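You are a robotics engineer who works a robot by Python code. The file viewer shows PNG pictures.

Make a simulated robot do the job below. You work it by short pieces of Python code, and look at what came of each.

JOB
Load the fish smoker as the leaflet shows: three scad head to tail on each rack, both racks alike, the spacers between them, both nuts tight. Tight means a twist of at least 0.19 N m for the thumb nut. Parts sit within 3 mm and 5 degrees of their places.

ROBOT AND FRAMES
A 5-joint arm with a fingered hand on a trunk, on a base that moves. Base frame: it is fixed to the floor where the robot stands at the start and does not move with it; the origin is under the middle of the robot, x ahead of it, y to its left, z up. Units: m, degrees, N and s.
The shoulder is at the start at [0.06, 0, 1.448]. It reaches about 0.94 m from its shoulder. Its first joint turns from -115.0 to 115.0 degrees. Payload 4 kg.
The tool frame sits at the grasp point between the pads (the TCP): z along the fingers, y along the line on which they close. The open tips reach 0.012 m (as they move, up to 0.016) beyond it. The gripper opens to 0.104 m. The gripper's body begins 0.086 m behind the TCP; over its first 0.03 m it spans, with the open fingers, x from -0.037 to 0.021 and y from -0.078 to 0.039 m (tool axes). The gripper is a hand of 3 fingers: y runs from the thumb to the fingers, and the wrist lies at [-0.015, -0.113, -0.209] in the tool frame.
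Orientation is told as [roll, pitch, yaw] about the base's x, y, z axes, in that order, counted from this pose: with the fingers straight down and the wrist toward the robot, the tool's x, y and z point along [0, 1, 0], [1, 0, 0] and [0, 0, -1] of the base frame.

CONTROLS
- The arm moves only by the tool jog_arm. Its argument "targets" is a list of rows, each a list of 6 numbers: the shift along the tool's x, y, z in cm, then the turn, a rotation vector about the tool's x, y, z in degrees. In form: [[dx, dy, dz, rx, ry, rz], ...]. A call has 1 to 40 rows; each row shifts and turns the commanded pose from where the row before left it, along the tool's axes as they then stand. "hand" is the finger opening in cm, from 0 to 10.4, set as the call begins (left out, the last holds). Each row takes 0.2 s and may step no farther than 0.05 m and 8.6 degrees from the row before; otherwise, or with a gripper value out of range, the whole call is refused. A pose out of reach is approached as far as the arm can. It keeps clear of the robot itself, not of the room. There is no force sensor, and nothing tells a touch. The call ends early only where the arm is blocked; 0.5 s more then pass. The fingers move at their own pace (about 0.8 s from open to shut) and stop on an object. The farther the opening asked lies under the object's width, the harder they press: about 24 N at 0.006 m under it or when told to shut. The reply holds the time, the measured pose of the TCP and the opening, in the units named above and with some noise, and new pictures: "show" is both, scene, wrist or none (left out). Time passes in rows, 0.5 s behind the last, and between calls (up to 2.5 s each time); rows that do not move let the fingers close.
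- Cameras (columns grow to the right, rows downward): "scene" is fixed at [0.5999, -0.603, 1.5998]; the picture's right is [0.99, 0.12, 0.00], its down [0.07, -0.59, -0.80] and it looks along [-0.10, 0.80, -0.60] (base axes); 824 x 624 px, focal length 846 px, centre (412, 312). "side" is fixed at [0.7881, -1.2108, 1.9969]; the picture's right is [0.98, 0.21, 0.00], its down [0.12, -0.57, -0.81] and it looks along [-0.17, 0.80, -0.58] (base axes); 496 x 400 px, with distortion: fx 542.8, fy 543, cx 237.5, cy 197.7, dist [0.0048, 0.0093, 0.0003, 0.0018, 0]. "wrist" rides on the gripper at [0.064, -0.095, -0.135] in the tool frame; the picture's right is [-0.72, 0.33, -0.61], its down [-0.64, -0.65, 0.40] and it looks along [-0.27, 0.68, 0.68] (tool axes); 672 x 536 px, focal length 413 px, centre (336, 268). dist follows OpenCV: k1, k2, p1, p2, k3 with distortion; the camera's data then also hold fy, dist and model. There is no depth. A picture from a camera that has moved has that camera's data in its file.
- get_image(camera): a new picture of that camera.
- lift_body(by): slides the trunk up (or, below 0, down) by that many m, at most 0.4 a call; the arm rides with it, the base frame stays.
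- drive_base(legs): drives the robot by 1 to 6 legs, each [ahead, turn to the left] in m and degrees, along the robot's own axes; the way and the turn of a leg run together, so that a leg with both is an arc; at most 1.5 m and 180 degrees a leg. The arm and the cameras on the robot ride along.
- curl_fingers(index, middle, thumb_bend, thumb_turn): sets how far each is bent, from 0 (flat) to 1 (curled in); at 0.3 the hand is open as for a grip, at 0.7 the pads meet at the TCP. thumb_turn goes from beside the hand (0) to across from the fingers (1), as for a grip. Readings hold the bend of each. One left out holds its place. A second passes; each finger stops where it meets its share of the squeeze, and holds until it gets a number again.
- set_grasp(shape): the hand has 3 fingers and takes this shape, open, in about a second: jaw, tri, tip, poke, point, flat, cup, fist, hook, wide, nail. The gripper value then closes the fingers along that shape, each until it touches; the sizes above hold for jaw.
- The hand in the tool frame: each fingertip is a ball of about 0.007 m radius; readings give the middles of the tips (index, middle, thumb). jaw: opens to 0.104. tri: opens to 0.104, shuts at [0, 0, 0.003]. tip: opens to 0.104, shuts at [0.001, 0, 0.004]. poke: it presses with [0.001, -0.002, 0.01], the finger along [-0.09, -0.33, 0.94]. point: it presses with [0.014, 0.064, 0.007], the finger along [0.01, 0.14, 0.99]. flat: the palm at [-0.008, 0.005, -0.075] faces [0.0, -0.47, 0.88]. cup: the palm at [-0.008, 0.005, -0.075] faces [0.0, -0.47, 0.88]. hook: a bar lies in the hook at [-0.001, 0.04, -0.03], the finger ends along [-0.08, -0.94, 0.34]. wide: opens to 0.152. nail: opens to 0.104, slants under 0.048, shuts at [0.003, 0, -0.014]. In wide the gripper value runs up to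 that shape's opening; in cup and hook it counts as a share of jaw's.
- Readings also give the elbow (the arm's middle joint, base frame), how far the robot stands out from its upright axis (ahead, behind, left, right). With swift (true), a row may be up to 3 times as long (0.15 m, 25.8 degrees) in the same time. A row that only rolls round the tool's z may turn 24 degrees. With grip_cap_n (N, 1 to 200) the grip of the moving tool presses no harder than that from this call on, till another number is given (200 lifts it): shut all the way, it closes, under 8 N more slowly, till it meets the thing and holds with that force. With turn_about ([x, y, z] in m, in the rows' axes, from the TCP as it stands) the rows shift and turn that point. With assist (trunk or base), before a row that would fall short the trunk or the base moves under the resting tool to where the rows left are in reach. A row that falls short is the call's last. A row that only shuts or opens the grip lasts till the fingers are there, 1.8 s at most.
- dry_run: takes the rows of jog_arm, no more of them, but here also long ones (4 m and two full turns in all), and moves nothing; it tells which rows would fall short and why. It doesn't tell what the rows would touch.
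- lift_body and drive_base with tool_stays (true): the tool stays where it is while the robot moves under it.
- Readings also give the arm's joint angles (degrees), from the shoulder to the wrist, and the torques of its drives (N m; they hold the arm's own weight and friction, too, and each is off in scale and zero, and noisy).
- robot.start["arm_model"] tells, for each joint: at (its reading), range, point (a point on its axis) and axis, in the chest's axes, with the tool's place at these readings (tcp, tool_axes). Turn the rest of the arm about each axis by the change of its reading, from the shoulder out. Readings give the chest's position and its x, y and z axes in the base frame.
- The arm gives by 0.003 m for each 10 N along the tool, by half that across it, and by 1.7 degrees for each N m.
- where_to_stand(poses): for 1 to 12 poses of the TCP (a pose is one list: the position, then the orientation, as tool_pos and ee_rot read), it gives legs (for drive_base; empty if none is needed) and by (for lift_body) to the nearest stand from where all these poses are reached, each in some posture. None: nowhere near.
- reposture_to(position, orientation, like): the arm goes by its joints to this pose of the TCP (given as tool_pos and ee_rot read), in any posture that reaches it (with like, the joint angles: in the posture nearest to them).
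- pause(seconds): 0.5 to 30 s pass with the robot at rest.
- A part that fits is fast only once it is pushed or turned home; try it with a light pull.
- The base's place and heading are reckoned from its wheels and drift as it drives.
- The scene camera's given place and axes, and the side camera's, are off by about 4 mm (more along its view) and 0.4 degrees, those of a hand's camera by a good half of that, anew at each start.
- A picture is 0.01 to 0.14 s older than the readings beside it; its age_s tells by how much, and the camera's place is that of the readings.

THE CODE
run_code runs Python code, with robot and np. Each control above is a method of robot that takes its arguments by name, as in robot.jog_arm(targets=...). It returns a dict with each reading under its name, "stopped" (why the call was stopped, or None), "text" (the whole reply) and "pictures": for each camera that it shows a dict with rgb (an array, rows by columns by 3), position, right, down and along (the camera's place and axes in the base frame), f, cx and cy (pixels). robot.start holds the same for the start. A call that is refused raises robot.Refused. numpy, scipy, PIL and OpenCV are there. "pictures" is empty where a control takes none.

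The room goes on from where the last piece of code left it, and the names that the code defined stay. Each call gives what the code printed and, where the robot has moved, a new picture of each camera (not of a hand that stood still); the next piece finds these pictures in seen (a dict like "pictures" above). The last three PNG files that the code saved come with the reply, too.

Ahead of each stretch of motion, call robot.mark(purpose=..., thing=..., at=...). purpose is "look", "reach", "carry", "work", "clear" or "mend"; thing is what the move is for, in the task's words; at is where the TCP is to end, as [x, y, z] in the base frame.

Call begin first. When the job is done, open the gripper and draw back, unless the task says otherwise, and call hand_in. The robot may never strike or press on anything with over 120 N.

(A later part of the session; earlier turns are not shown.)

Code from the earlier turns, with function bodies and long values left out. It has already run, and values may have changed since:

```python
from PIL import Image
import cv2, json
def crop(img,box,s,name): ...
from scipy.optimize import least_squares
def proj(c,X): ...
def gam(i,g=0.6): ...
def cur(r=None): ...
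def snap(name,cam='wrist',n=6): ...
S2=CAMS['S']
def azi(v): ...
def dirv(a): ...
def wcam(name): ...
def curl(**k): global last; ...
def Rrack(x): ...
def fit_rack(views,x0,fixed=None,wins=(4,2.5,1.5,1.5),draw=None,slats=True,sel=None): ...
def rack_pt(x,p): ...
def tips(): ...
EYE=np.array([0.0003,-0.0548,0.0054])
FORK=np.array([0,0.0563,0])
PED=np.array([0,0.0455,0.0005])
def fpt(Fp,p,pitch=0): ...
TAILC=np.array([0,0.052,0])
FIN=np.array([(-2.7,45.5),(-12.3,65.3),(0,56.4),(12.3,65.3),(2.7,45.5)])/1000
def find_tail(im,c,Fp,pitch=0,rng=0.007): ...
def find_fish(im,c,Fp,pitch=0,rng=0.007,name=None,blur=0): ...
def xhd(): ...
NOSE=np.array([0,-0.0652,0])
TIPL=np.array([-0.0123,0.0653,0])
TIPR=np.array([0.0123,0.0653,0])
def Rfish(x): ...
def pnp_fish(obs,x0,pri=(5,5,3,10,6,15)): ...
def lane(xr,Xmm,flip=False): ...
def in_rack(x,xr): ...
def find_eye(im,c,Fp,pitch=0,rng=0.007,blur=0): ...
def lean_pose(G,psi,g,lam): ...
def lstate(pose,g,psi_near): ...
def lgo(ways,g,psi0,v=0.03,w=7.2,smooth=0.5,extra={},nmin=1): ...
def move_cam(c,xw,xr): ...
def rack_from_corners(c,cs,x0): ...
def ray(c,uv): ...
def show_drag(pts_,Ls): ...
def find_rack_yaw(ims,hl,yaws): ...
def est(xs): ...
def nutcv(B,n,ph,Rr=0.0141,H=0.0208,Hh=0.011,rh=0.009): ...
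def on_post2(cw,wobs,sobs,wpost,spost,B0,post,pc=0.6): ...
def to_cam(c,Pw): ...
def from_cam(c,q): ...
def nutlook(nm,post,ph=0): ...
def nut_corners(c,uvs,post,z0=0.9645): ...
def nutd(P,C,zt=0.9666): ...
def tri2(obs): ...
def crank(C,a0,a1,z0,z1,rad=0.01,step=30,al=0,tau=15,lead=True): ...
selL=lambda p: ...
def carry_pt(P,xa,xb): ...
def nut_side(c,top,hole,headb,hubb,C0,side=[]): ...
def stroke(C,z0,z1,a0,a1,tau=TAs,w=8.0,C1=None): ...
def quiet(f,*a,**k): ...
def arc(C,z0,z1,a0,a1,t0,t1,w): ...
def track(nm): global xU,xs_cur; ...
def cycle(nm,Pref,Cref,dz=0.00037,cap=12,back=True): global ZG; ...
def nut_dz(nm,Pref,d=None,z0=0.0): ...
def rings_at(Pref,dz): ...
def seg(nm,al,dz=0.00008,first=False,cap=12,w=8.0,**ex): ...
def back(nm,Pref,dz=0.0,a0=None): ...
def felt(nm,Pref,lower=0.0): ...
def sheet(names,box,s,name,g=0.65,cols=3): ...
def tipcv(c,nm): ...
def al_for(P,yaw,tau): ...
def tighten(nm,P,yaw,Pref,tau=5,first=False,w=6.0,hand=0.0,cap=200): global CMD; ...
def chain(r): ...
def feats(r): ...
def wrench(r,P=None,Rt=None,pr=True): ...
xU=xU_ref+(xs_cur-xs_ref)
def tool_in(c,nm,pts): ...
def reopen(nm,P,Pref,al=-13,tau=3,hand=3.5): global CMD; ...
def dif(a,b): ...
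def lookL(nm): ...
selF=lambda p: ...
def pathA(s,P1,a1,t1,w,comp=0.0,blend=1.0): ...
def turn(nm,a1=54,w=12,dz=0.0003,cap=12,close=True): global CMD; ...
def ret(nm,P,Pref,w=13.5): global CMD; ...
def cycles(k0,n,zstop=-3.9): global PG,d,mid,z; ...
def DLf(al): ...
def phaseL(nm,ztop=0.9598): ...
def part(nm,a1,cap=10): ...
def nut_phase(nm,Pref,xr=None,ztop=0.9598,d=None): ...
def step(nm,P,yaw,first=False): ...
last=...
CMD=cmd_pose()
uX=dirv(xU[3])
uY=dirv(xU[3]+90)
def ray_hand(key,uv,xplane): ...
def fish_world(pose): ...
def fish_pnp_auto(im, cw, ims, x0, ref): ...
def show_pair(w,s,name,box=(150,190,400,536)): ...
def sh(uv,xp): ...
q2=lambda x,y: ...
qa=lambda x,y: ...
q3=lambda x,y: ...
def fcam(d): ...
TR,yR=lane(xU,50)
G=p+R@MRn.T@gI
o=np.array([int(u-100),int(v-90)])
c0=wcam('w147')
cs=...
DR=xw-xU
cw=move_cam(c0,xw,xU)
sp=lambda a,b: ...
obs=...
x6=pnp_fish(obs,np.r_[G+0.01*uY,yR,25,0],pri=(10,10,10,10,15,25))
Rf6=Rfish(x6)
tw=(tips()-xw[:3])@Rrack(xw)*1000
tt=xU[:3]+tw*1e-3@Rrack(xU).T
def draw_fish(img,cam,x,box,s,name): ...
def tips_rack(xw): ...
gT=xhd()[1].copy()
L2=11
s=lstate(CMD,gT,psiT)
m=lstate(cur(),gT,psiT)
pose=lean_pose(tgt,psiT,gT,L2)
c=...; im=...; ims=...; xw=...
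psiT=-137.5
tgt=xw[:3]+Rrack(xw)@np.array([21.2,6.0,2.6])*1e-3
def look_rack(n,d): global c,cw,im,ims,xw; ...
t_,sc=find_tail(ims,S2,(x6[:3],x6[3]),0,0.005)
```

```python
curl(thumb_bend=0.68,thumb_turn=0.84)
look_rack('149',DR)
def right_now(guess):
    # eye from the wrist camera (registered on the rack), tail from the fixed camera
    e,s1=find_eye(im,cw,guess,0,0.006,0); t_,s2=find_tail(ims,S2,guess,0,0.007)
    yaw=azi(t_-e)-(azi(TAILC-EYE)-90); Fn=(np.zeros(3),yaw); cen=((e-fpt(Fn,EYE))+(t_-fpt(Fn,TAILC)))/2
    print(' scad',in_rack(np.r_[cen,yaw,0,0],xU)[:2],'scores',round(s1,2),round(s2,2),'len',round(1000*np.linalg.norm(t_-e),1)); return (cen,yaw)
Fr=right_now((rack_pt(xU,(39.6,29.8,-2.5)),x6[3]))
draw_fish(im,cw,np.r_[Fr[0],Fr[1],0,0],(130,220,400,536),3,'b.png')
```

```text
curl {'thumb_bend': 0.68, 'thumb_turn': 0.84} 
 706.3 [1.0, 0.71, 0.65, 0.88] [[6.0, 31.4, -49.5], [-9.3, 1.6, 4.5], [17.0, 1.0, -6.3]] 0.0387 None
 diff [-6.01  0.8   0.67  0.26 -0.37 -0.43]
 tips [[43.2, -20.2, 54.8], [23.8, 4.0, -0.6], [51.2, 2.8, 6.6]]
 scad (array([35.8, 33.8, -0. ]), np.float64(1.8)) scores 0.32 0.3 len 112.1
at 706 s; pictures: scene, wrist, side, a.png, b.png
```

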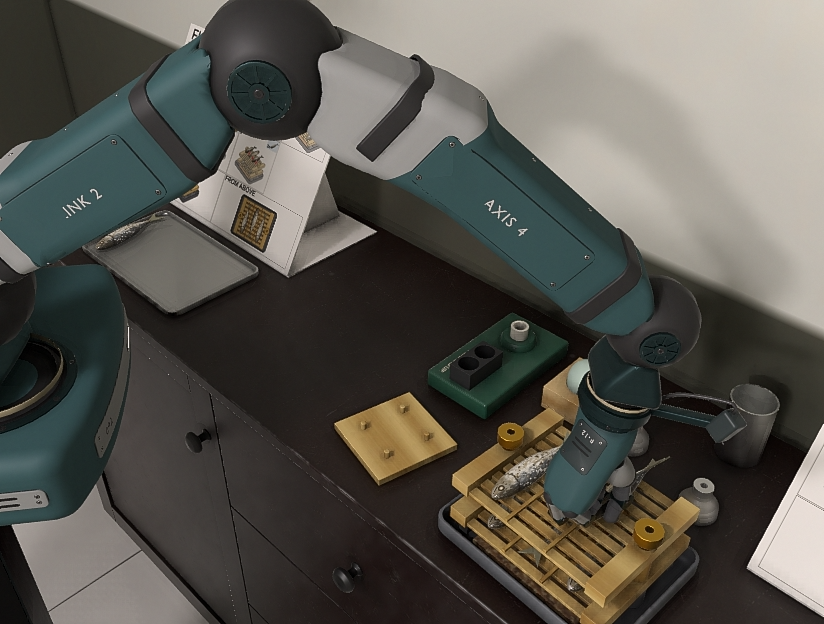

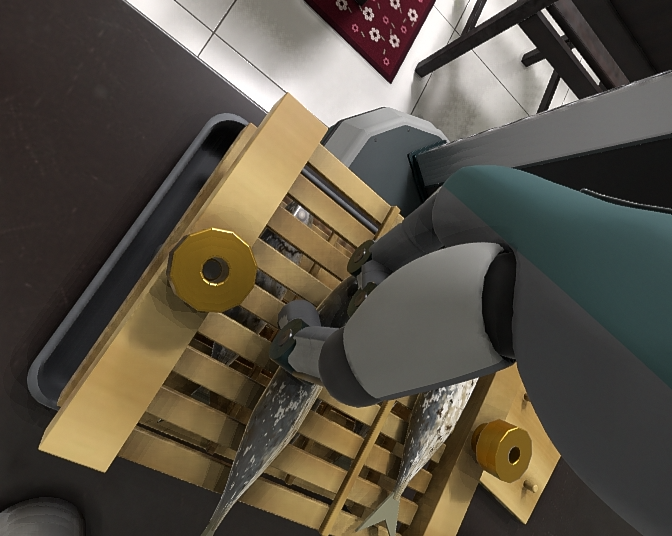

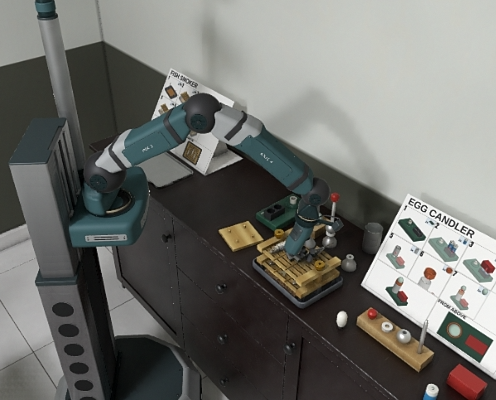

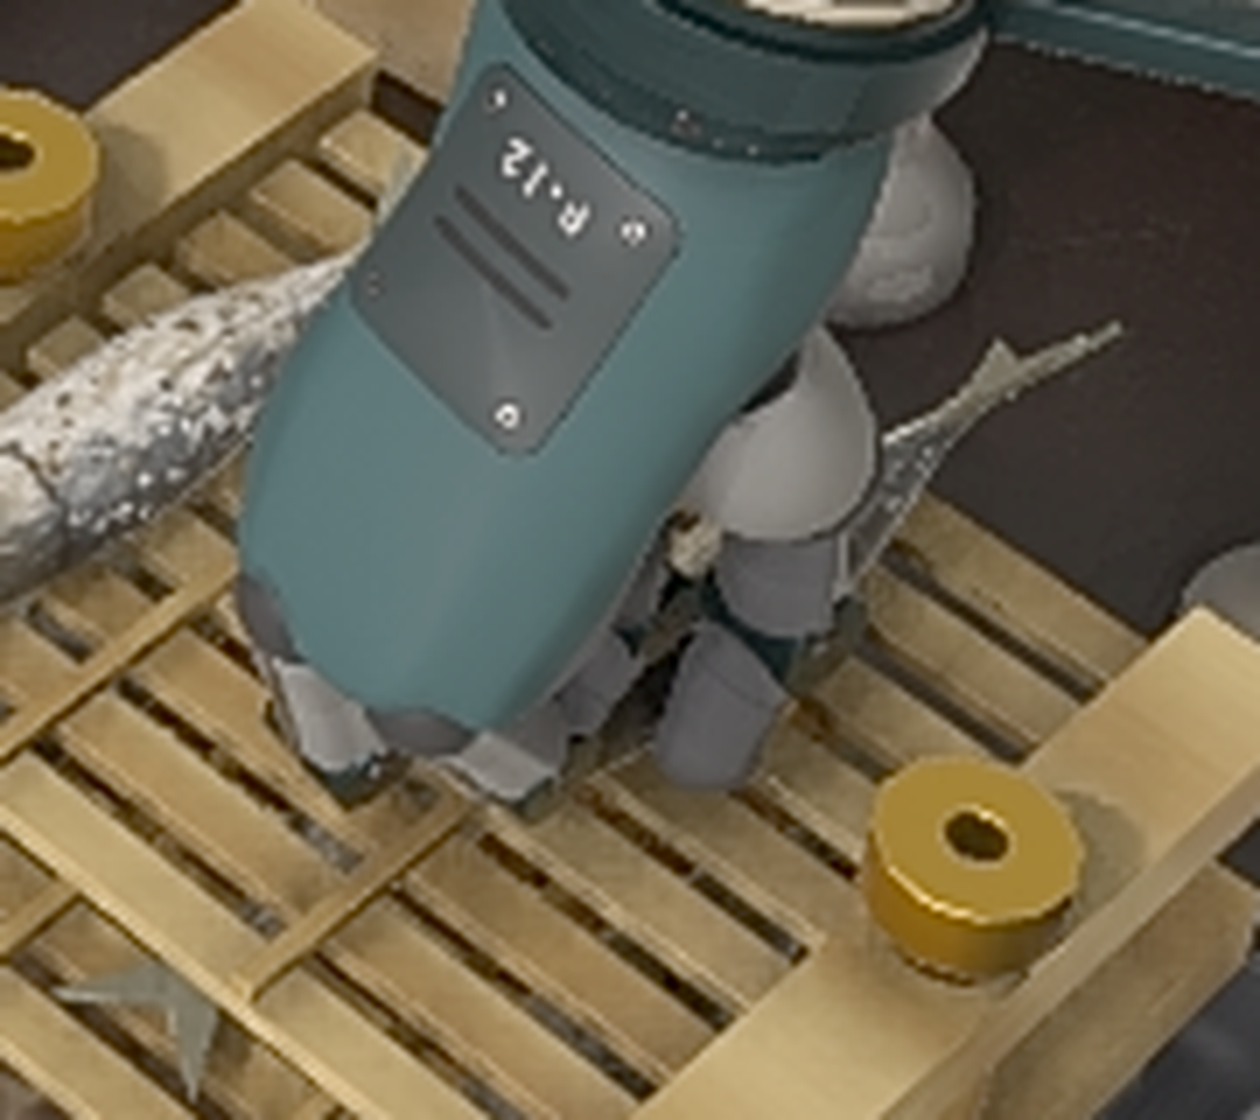

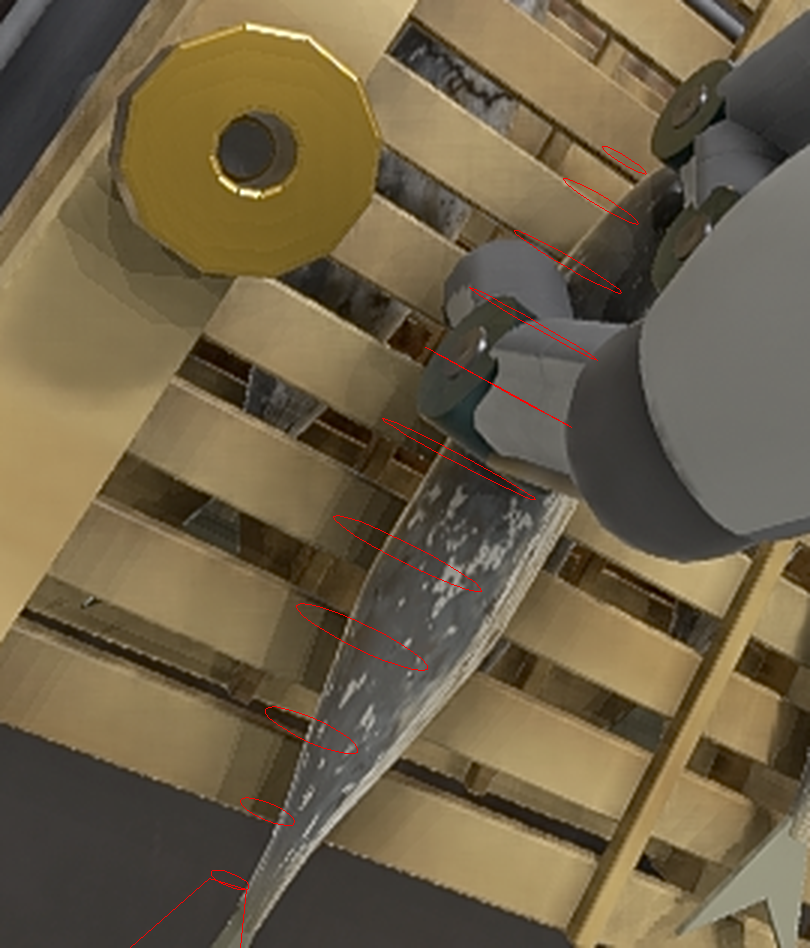

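```python
YP=np.array([-65.3,-62,-55,-45,-35,-25,-14,0,12,25,36,45,50]); AP=np.array([0.6,4,6.7,9.3,11,12.3,12.6,11.9,10.2,7,4,2.7,2.5])
def sil(x,cam,uv):
    o_,d=ray(cam,np.array(uv,float)); Rf_=Rfish(x); o_=(o_-x[:3])@Rf_*1000; d=d@Rf_; d/=np.linalg.norm(d)
    t0=-(o_[0]*d[0]+o_[2]*d[2])/(d[0]**2+d[2]**2); P=o_+np.outer(t0+np.linspace(-20,20,161),d); a=np.interp(P[:,1],YP,AP)
    return ((np.hypot(P[:,0]/a,P[:,2]/(0.675*a))-1)*a*0.85).min()
def fit_fish(obs,edges,x0,pri=(10,10,5,10,10,30)):
    x0=np.array(x0,float); sc=np.array([1e-3]*3+[1]*3)
    def f(y):
        x=x0+y*sc; return np.r_[np.concatenate([(proj(c_,x[:3]+Rfish(x)@p_)-uv)/s for c_,p_,uv,s in obs]),[sil(x,c_,uv)/0.5 for c_,uv in edges],y/np.array(pri)]
    s=least_squares(f,np.zeros(6),diff_step=1e-3,x_scale=1); print('res',s.fun[:-6].round(1)); return x0+s.x*sc
qb=lambda x,y:np.array([130+x/3,220+y/3])
obs=[(S2,TIPR,sp(1124,325),.6),(S2,TIPL,sp(1000,339),.6),(S2,FORK,sp(1018,362),.6)]
edges=[(cw,qb(*q)) for q in ((448,445),(405,515),(362,595),(318,710),(288,810),(572,510),(520,590),(455,682),(375,775),(303,862),(562,265),(615,205),(660,168))]
x6=fit_fish(obs,edges,np.r_[rack_pt(xU,(35,35,0)),yR,0,-55]); print(x6.round(4),in_rack(x6,xU)); Rf6=Rfish(x6)
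tt=xU[:3]+tips_rack(xw)*1e-3@Rrack(xU).T; print('tips in fish',((tt-x6[:3])@Rf6*1000).round(1))
draw_fish(im,cw,x6,(130,220,400,536),3,'b.png'); draw_fish(ims,S2,x6,(560,440,690,550),8,'a.png')
print(track('149t'))
```

```text
res [-0.8  1.  -0.2 -0.4  1.1  0.2 -0.8  0.3  1.2  0.4 -1.7  1.1  0.4  0.3 -0.8 -1.   1.5  0.8 -1.4]
[  0.743   -0.0082   0.9498  47.9185   0.5659 -42.0476] (array([35.2, 30.3, 12.2]), np.float64(-1.1), array([  0.6, -42. ]))
tips in fish [[ 37.1 -49.9  27.7]
 [-14.9 -26.6  -0.2]
 [ 10.4 -27.2 -13.2]]
[-2.34 -9.73 -4.66]
at 706 s; pictures: b.png, a.png
```

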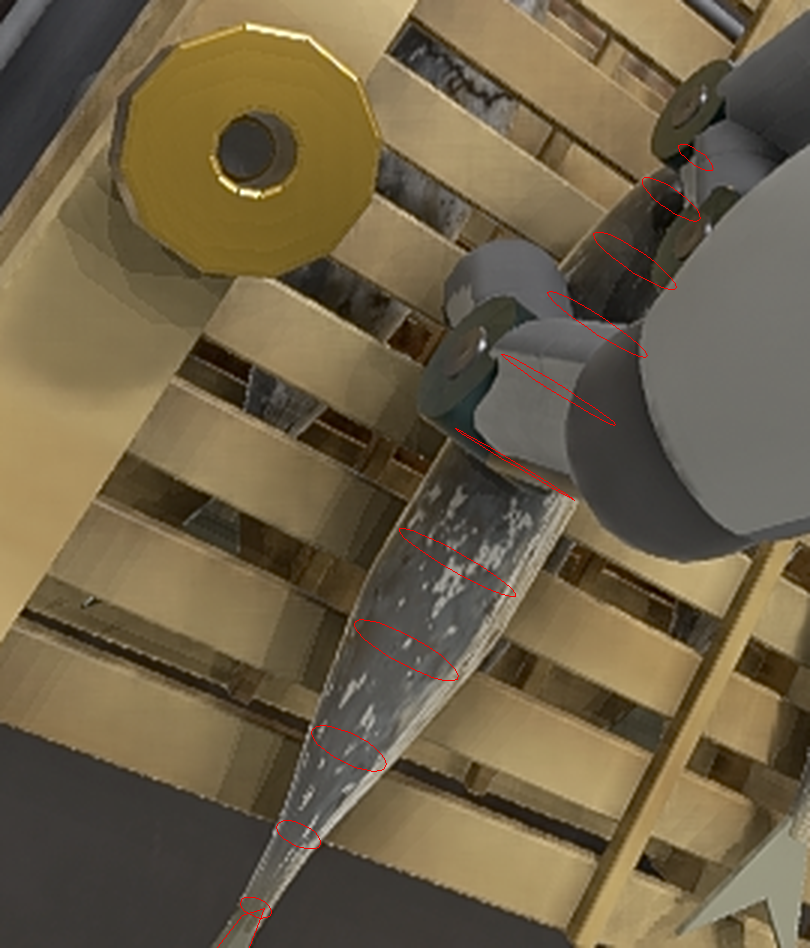

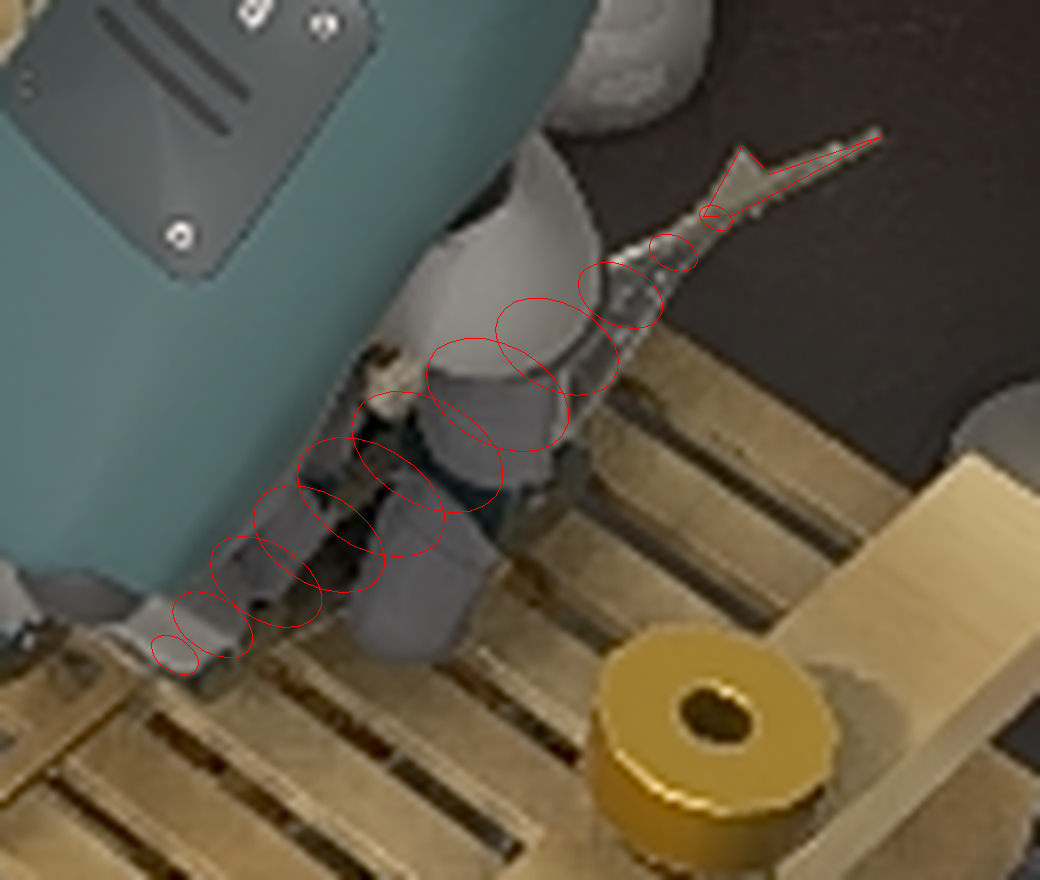

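```python
gT=xhd()[1].copy(); s=lstate(CMD,gT,psiT); d=0.0087*uX-0.0303*uY
a=s.copy(); a[2]+=0.003; a[:3]+=0.1*d; b=s.copy(); b[:3]+=0.75*d-0.002*uX; b[2]+=0.003; b[3]+=1; e=s.copy(); e[:3]+=d; e[3]+=1; e[2]+=0.0
lgo([a,b,e],gT,psiT,v=0.006,smooth=0.5)
look_rack('150',DR)
x7=x6.copy(); x7[:3]+=d; x7[3]+=1
draw_fish(im,cw,x7,(130,220,400,536),3,'b.png'); draw_fish(ims,S2,x7,(540,460,670,570),8,'a.png')
```

```text
t 708.2 stopped None pos [0.7054, -0.053, 0.9441] rot [-8.4, 28.6, -141.1] q [14.6, 46.4, 0.0, 86.7, 0.0, 57.9, 137.7] tq [-0.82, -13.73, -0.83, -6.99, 0.04, -0.07, -0.06]
  bend [1.0, 0.72, 0.72, 0.85] xhd [[6.0, 31.4, -49.5], [-10.6, 2.7, 1.4], [21.1, -4.7, -2.6]]
  lstate [   0.6971   -0.0474    0.9411 -136.5291   10.9634] want [   0.6963   -0.047     0.9399 -136.4996   11.    ]
 diff [-5.18  1.19 -0.44  0.62 -0.23  0.23]
 tips [[50.8, -51.3, 56.8], [29.8, -27.8, 4.9], [62.3, -23.7, 3.6]]
at 709 s; pictures: scene, wrist, side, b.png, a.png
```

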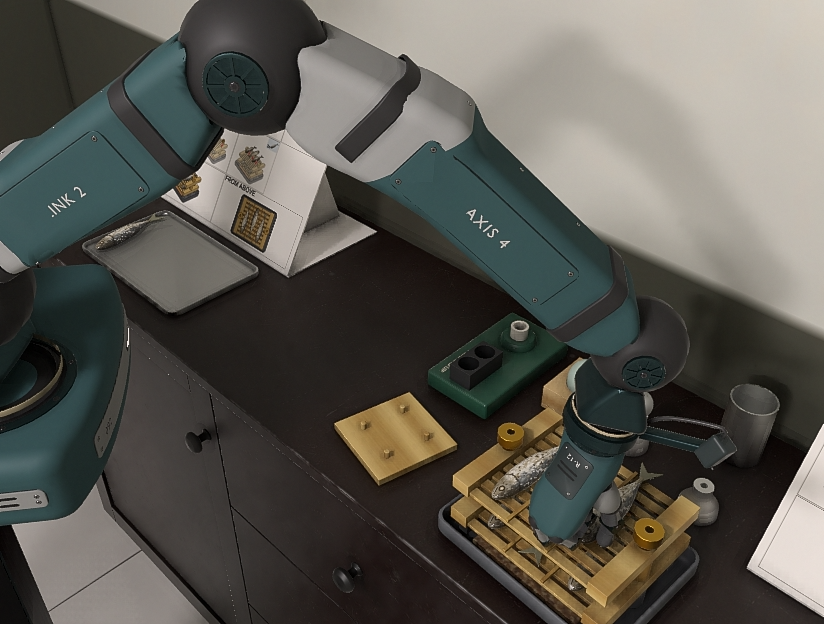

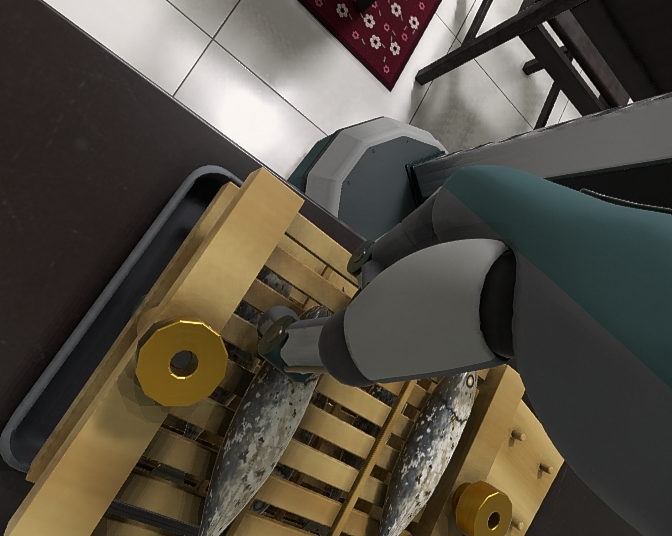

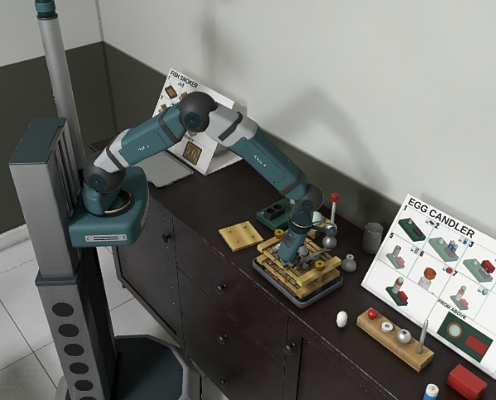

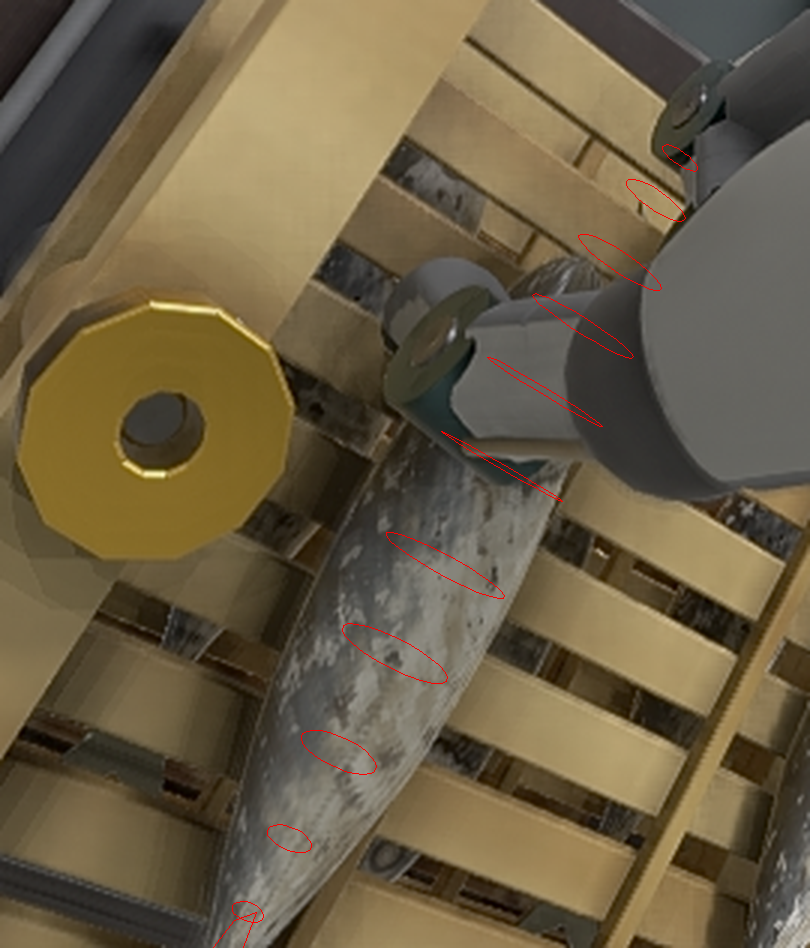

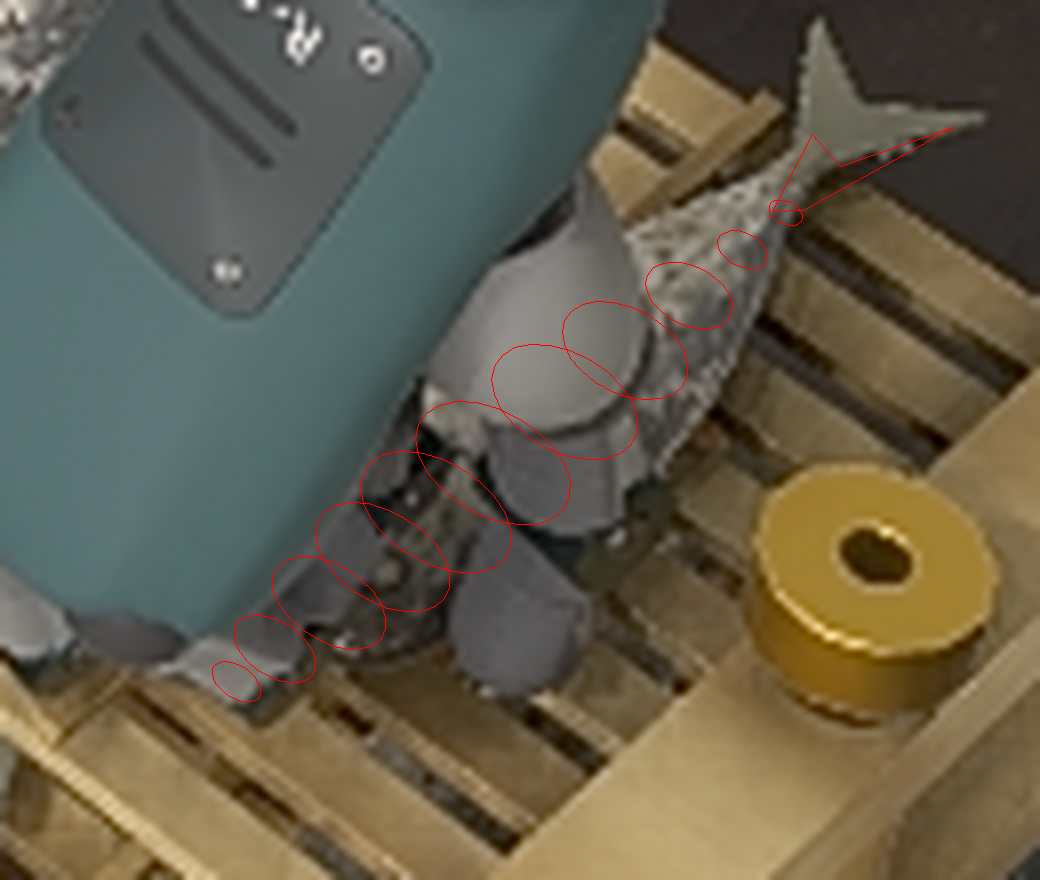

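```python
qs=lambda x,y:np.array([540+x/8,460+y/8])
obs=[(S2,TIPR,qs(988,117),.6),(S2,TIPL,qs(818,15),.6),(S2,FORK,qs(857,98),.6)]
edges=[(cw,qb(*q)) for q in ((405,430),(345,510),(295,620),(252,735),(222,850),(565,470),(522,560),(478,675),(400,790),(320,870))]
x6=fit_fish(obs,edges,np.r_[rack_pt(xU,(41,22,-2.5)),yR,0,0],pri=(10,10,1,10,2,5)); print(x6.round(4),in_rack(x6,xU))
draw_fish(im,cw,x6,(130,220,400,536),3,'b.png')
print(track('150t'))
Fz=find_fish(im,cw,lane(xU,-50),rng=0.004); print('left',in_rack(np.r_[Fz[0],Fz[1],0,0],xU)[:2])
e,s1=find_eye(ims,S2,lane(xU,-50),0,0.004,2); print('left eye',((e-xU[:3])@Rrack(xU)*1000).round(1),s1)
```

```text
res [-1.1  1.1  0.5 -0.1  1.4  1.7 -0.2  1.9  1.   0.6  0.3  2.5 -0.2  2.4  0.3 -3.5]
[ 0.7395 -0.0187  0.939  52.8545  1.1471  4.1984] (array([39.5, 20. ,  1.5]), np.float64(3.9), array([1.1, 4.2]))
[-1.94 -9.31 -4.06]
fish [0.6567 0.0294 0.9375] 52.15 scores 0.76 0.0 len 111.4 of 105.9
left (array([-54.5,   1.8,  -0. ]), np.float64(2.6))
left eye [-50.2 -54.1   3. ] 0.7404664158821106
at 709 s; pictures: b.png
```

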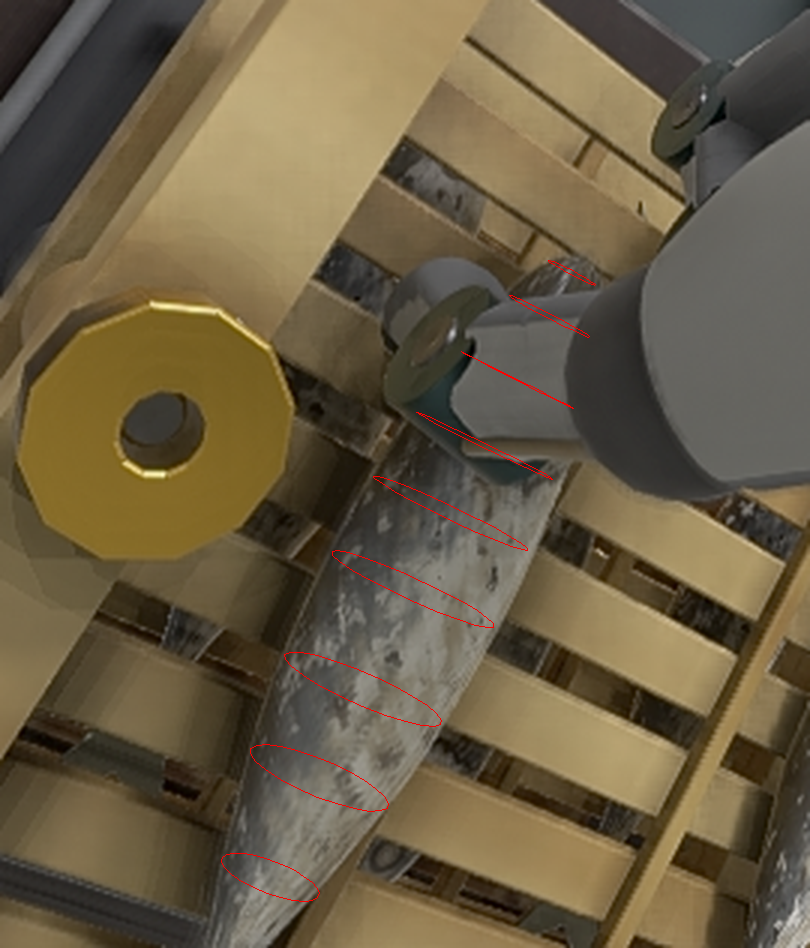

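```python
uX=dirv(xU[3]); uY=dirv(xU[3]+90)
xw=quiet(fit_rack,[(im,wcam('w150'))],xU+DR,wins=(5,3,2,1.5)); cw=move_cam(wcam('w150'),xw,xU); DR=xw-xU; print((DR*[1e3,1e3,1e3,1,1,1]).round(2))
x6=fit_fish(obs,[(cw,uv) for _,uv in edges],np.r_[rack_pt(xU,(41,22,-2.5)),yR,0,0],pri=(10,10,1,10,2,5)); print(x6.round(4),in_rack(x6,xU))
gT=xhd()[1].copy(); psiT=-141.5
def mt(X_,Y_,z,ps=None,lam=11):
    # commanded place of the middle fingertip for a wanted place on the rack (as registered by the wrist camera)
    s=lstate(CMD,gT,psiT); m=lstate(cur(),gT,psiT); P=xw[:3]+Rrack(xw)@np.array([X_,Y_,z])*1e-3; P[:2]+=np.clip(s[:2]-m[:2],-0.001,0.001); return [*P,psiT if ps is None else ps,lam]
lgo([mt(29,-26,18,-137),mt(26,20,20),mt(25,52,17)],gT,psiT,v=0.016,smooth=0.5)
curl(thumb_bend=0.70,thumb_turn=0.90)
look_rack('151',DR)
```

```text
[-5.58  0.77 -0.45  0.02 -0.23  0.24]
res [-1.2  0.8  0.4 -0.3  1.4  1.4 -0.1  2.   1.   0.4  0.   2.  -0.4  2.5  0.8 -2.8]
[ 0.7397 -0.0183  0.9389 53.0799  0.9001  4.3114] (array([39.6, 19.4,  1.4]), np.float64(3.5), array([0.9, 4.3]))
t 711.1 stopped None pos [0.7514, 0.0116, 0.9579] rot [-6.4, 27.3, -144.5] q [7.8, 52.9, 0.0, 71.4, 0.0, 66.8, 149.1] tq [0.59, -16.25, -0.24, -7.53, 0.03, 0.08, -0.13]
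  bend [1.0, 0.72, 0.76, 0.86] xhd [[6.0, 31.4, -49.5], [-10.8, 2.7, 1.8], [20.0, -4.7, -3.6]]
  lstate [   0.7425    0.0181    0.958  -141.0789   11.104 ] want [   0.7432    0.0171    0.957  -141.5      11.    ]
curl {'thumb_bend': 0.7, 'thumb_turn': 0.9} 
 712.3 [1.0, 0.72, 0.69, 0.95] [[6.0, 31.4, -49.5], [-10.8, 2.7, 1.8], [13.3, -8.0, -2.9]] 0.0459 None
 diff [-6.43 -0.13  0.83  0.33 -0.38 -0.43]
 tips [[41.1, 28.8, 70.1], [23.2, 53.1, 17.0], [49.3, 59.1, 17.3]]
at 712 s; pictures: scene, wrist, side, a.png
```

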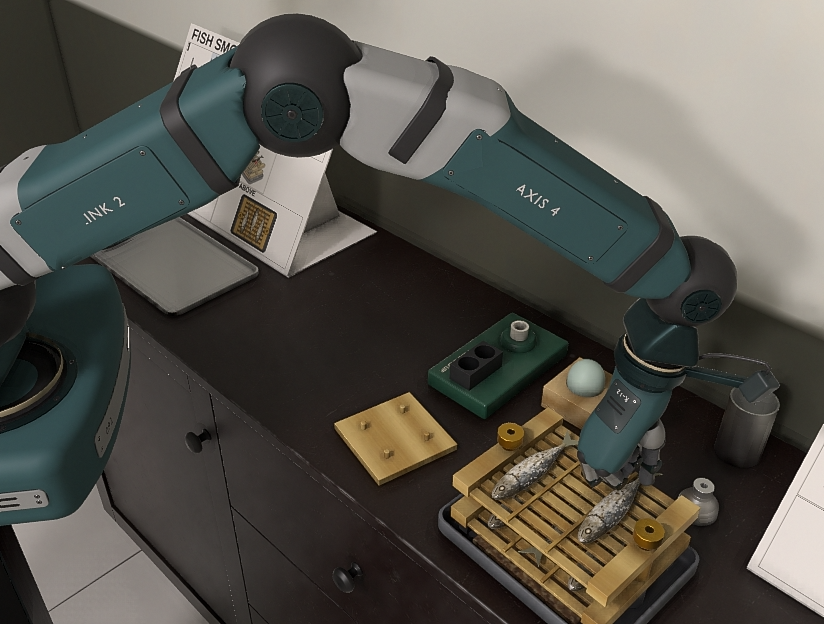

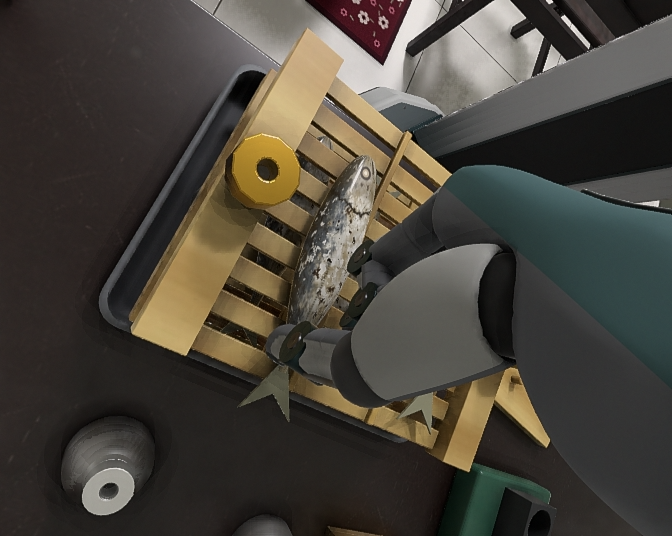

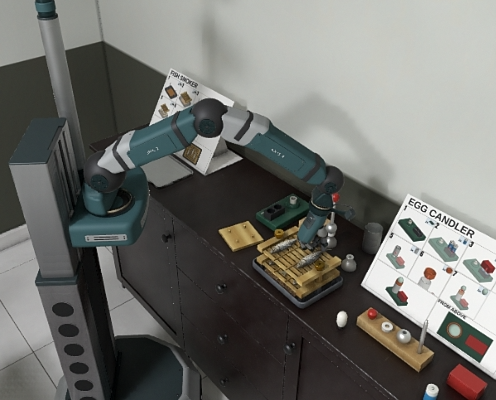

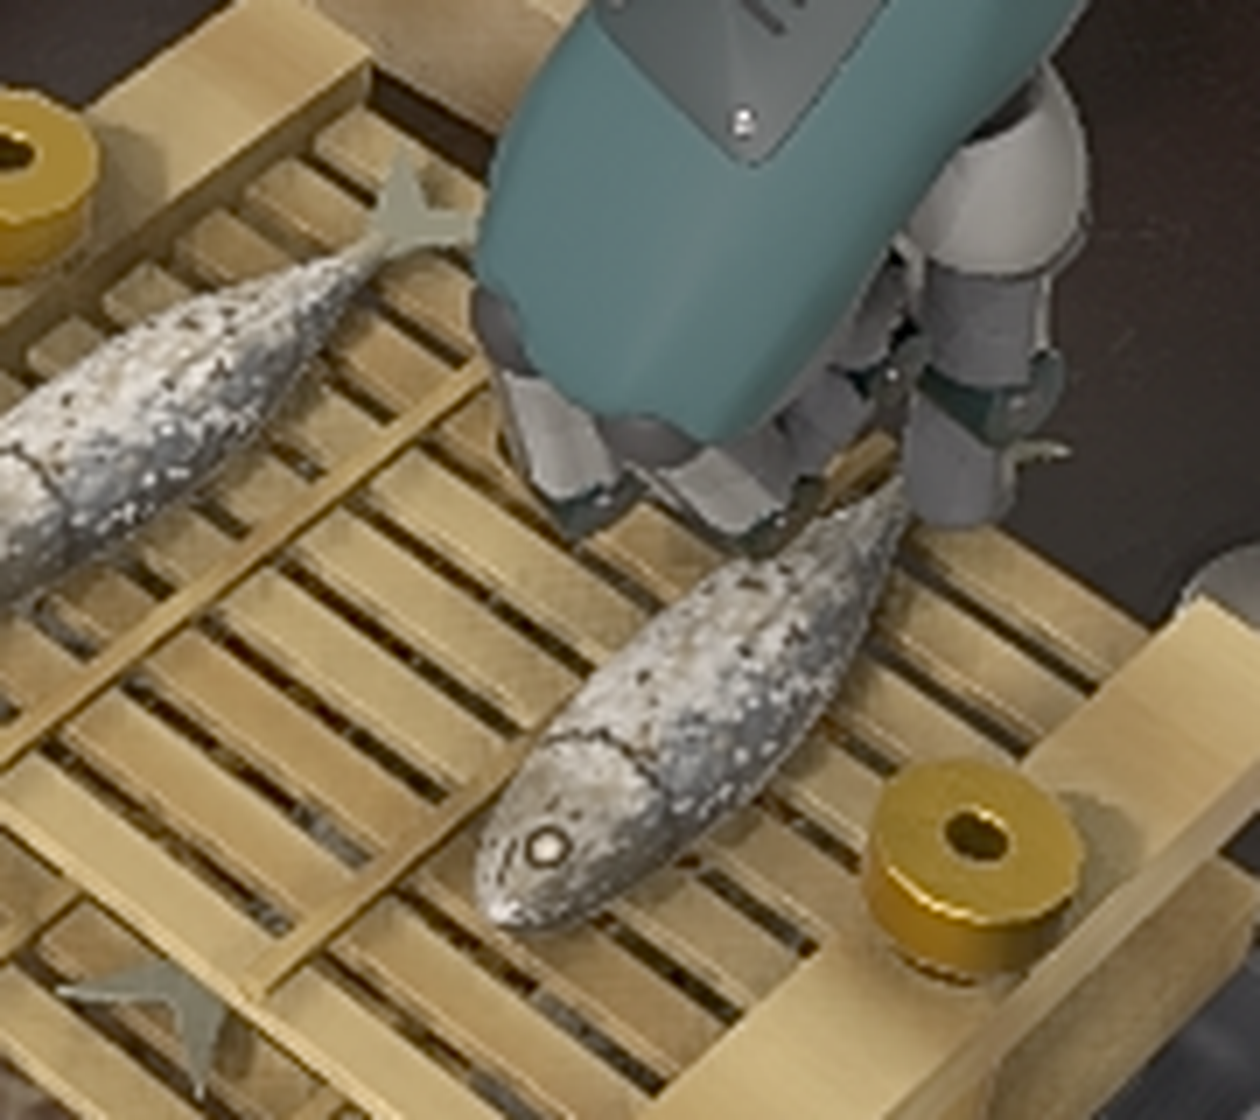

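```python
def right_now(guess,name='b.png'):
    Fz=quiet(find_fish,im,cw,guess,rng=0.007,name=name); a=in_rack(np.r_[Fz[0],Fz[1],0,0],xU); s1=find_eye(im,cw,Fz,0,0.001,0)[1]; s2=find_tail(im,cw,Fz,0,0.001)[1]
    e,s3=find_eye(ims,S2,Fz,0,0.003,2)
    print(' scad',a[0][:2],a[1],'scores',round(s1,2),round(s2,2),'| eye by scene minus wrist',((e-fpt(Fz,EYE))@Rrack(xU)*1000).round(1)[:2],round(s3,2)); return Fz
curl(thumb_bend=0.755,thumb_turn=0.87)
look_rack('152',xw-xU)
Fr=right_now((rack_pt(xU,(39.6,19.4,-2.5)),x6[3]))
```

```text
curl {'thumb_bend': 0.755, 'thumb_turn': 0.87} 
 713.4 [1.0, 0.72, 0.8, 0.88] [[6.0, 31.4, -49.5], [-10.8, 2.7, 1.8], [16.3, -0.9, -0.7]] 0.0436 None
 diff [-6.46 -0.13  0.81  0.34 -0.37 -0.45]
 tips [[41.1, 28.8, 70.2], [23.2, 53.1, 17.0], [50.6, 51.3, 16.0]]
 scad [37.9 20.4] 4.0 scores 0.78 0.83 | eye by scene minus wrist [-0.1  0.8] 0.71
at 713 s; pictures: scene, wrist, side, a.png, b.png
```

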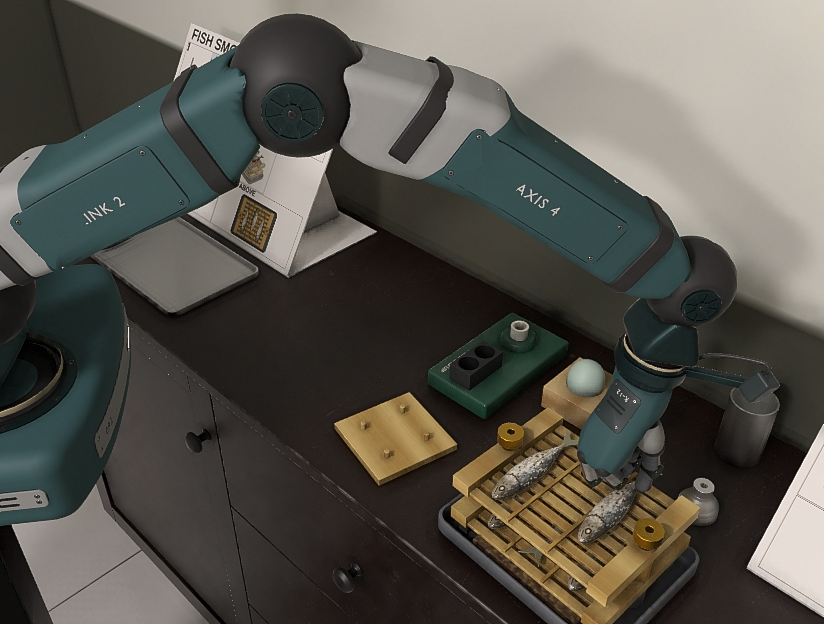

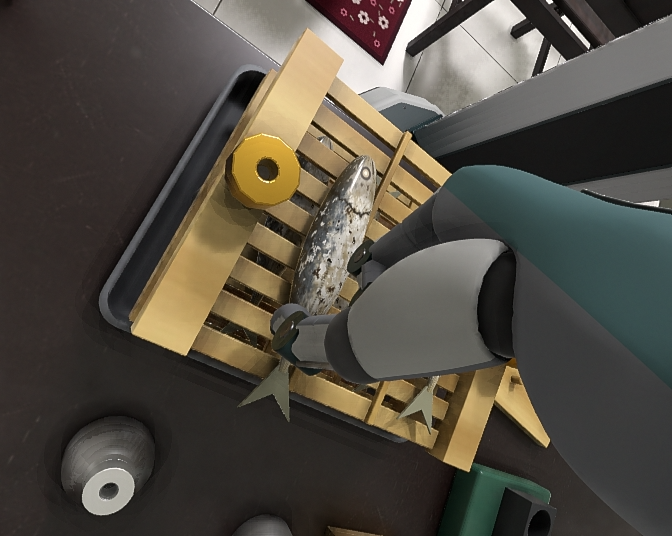

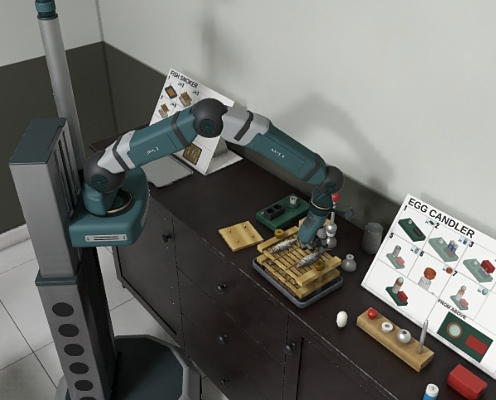

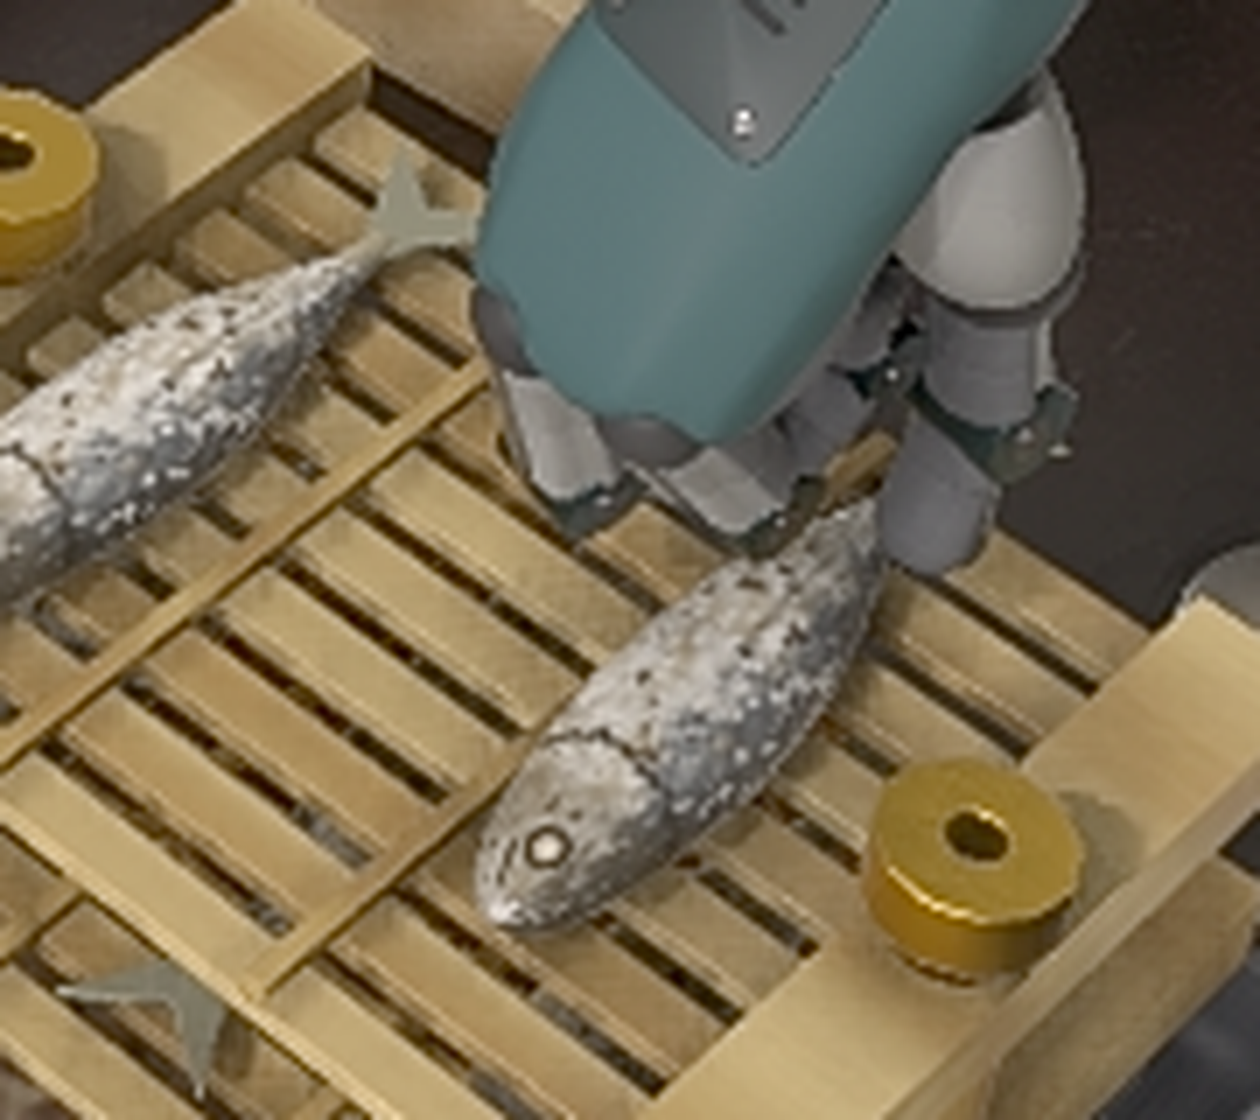

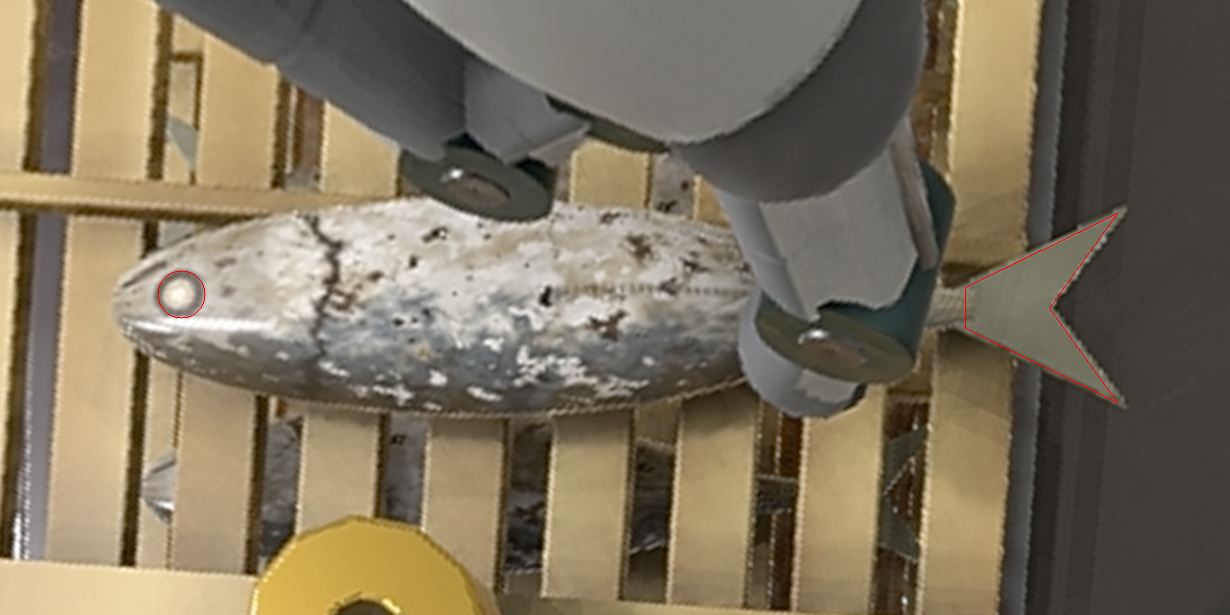

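```python
robot.mark(purpose='mend',thing='scad 5 (push it to its place in the right lane)',at=[float(v) for v in rack_pt(xU,(45,15,6))])
lgo([mt(23.5,51,6.5),mt(25,37,6),mt(35,21,5.8)],gT,psiT,v=0.005,smooth=0.6)
look_rack('153',xw-xU)
Fr=right_now((rack_pt(xU,(48,8,-2.5)),yR))
```

```text
t 715.6 stopped None pos [0.7398, -0.0228, 0.9455] rot [-6.9, 27.6, -145.6] q [11.0, 51.5, 0.0, 76.3, 0.0, 63.2, 146.4] tq [0.67, -15.9, -0.74, -7.33, 0.04, 0.11, -0.08]
  bend [1.0, 0.72, 0.76, 0.88] xhd [[6.0, 31.4, -49.5], [-10.8, 2.7, 1.8], [17.3, -3.0, -2.9]]
  lstate [   0.731    -0.0161    0.9457 -141.8928   11.0546] want [   0.7314   -0.015     0.9467 -141.5      11.    ]
 diff [-5.98  0.68  0.84  0.26 -0.36 -0.43]
 tips [[54.6, -6.2, 57.2], [36.4, 18.6, 4.4], [65.5, 18.8, 4.8]]
 scad [43.3  4.7] -1.9 scores 0.24 0.39 | eye by scene minus wrist [-0.2  3. ] 0.33
at 716 s; pictures: scene, wrist, side, a.png, b.png
```

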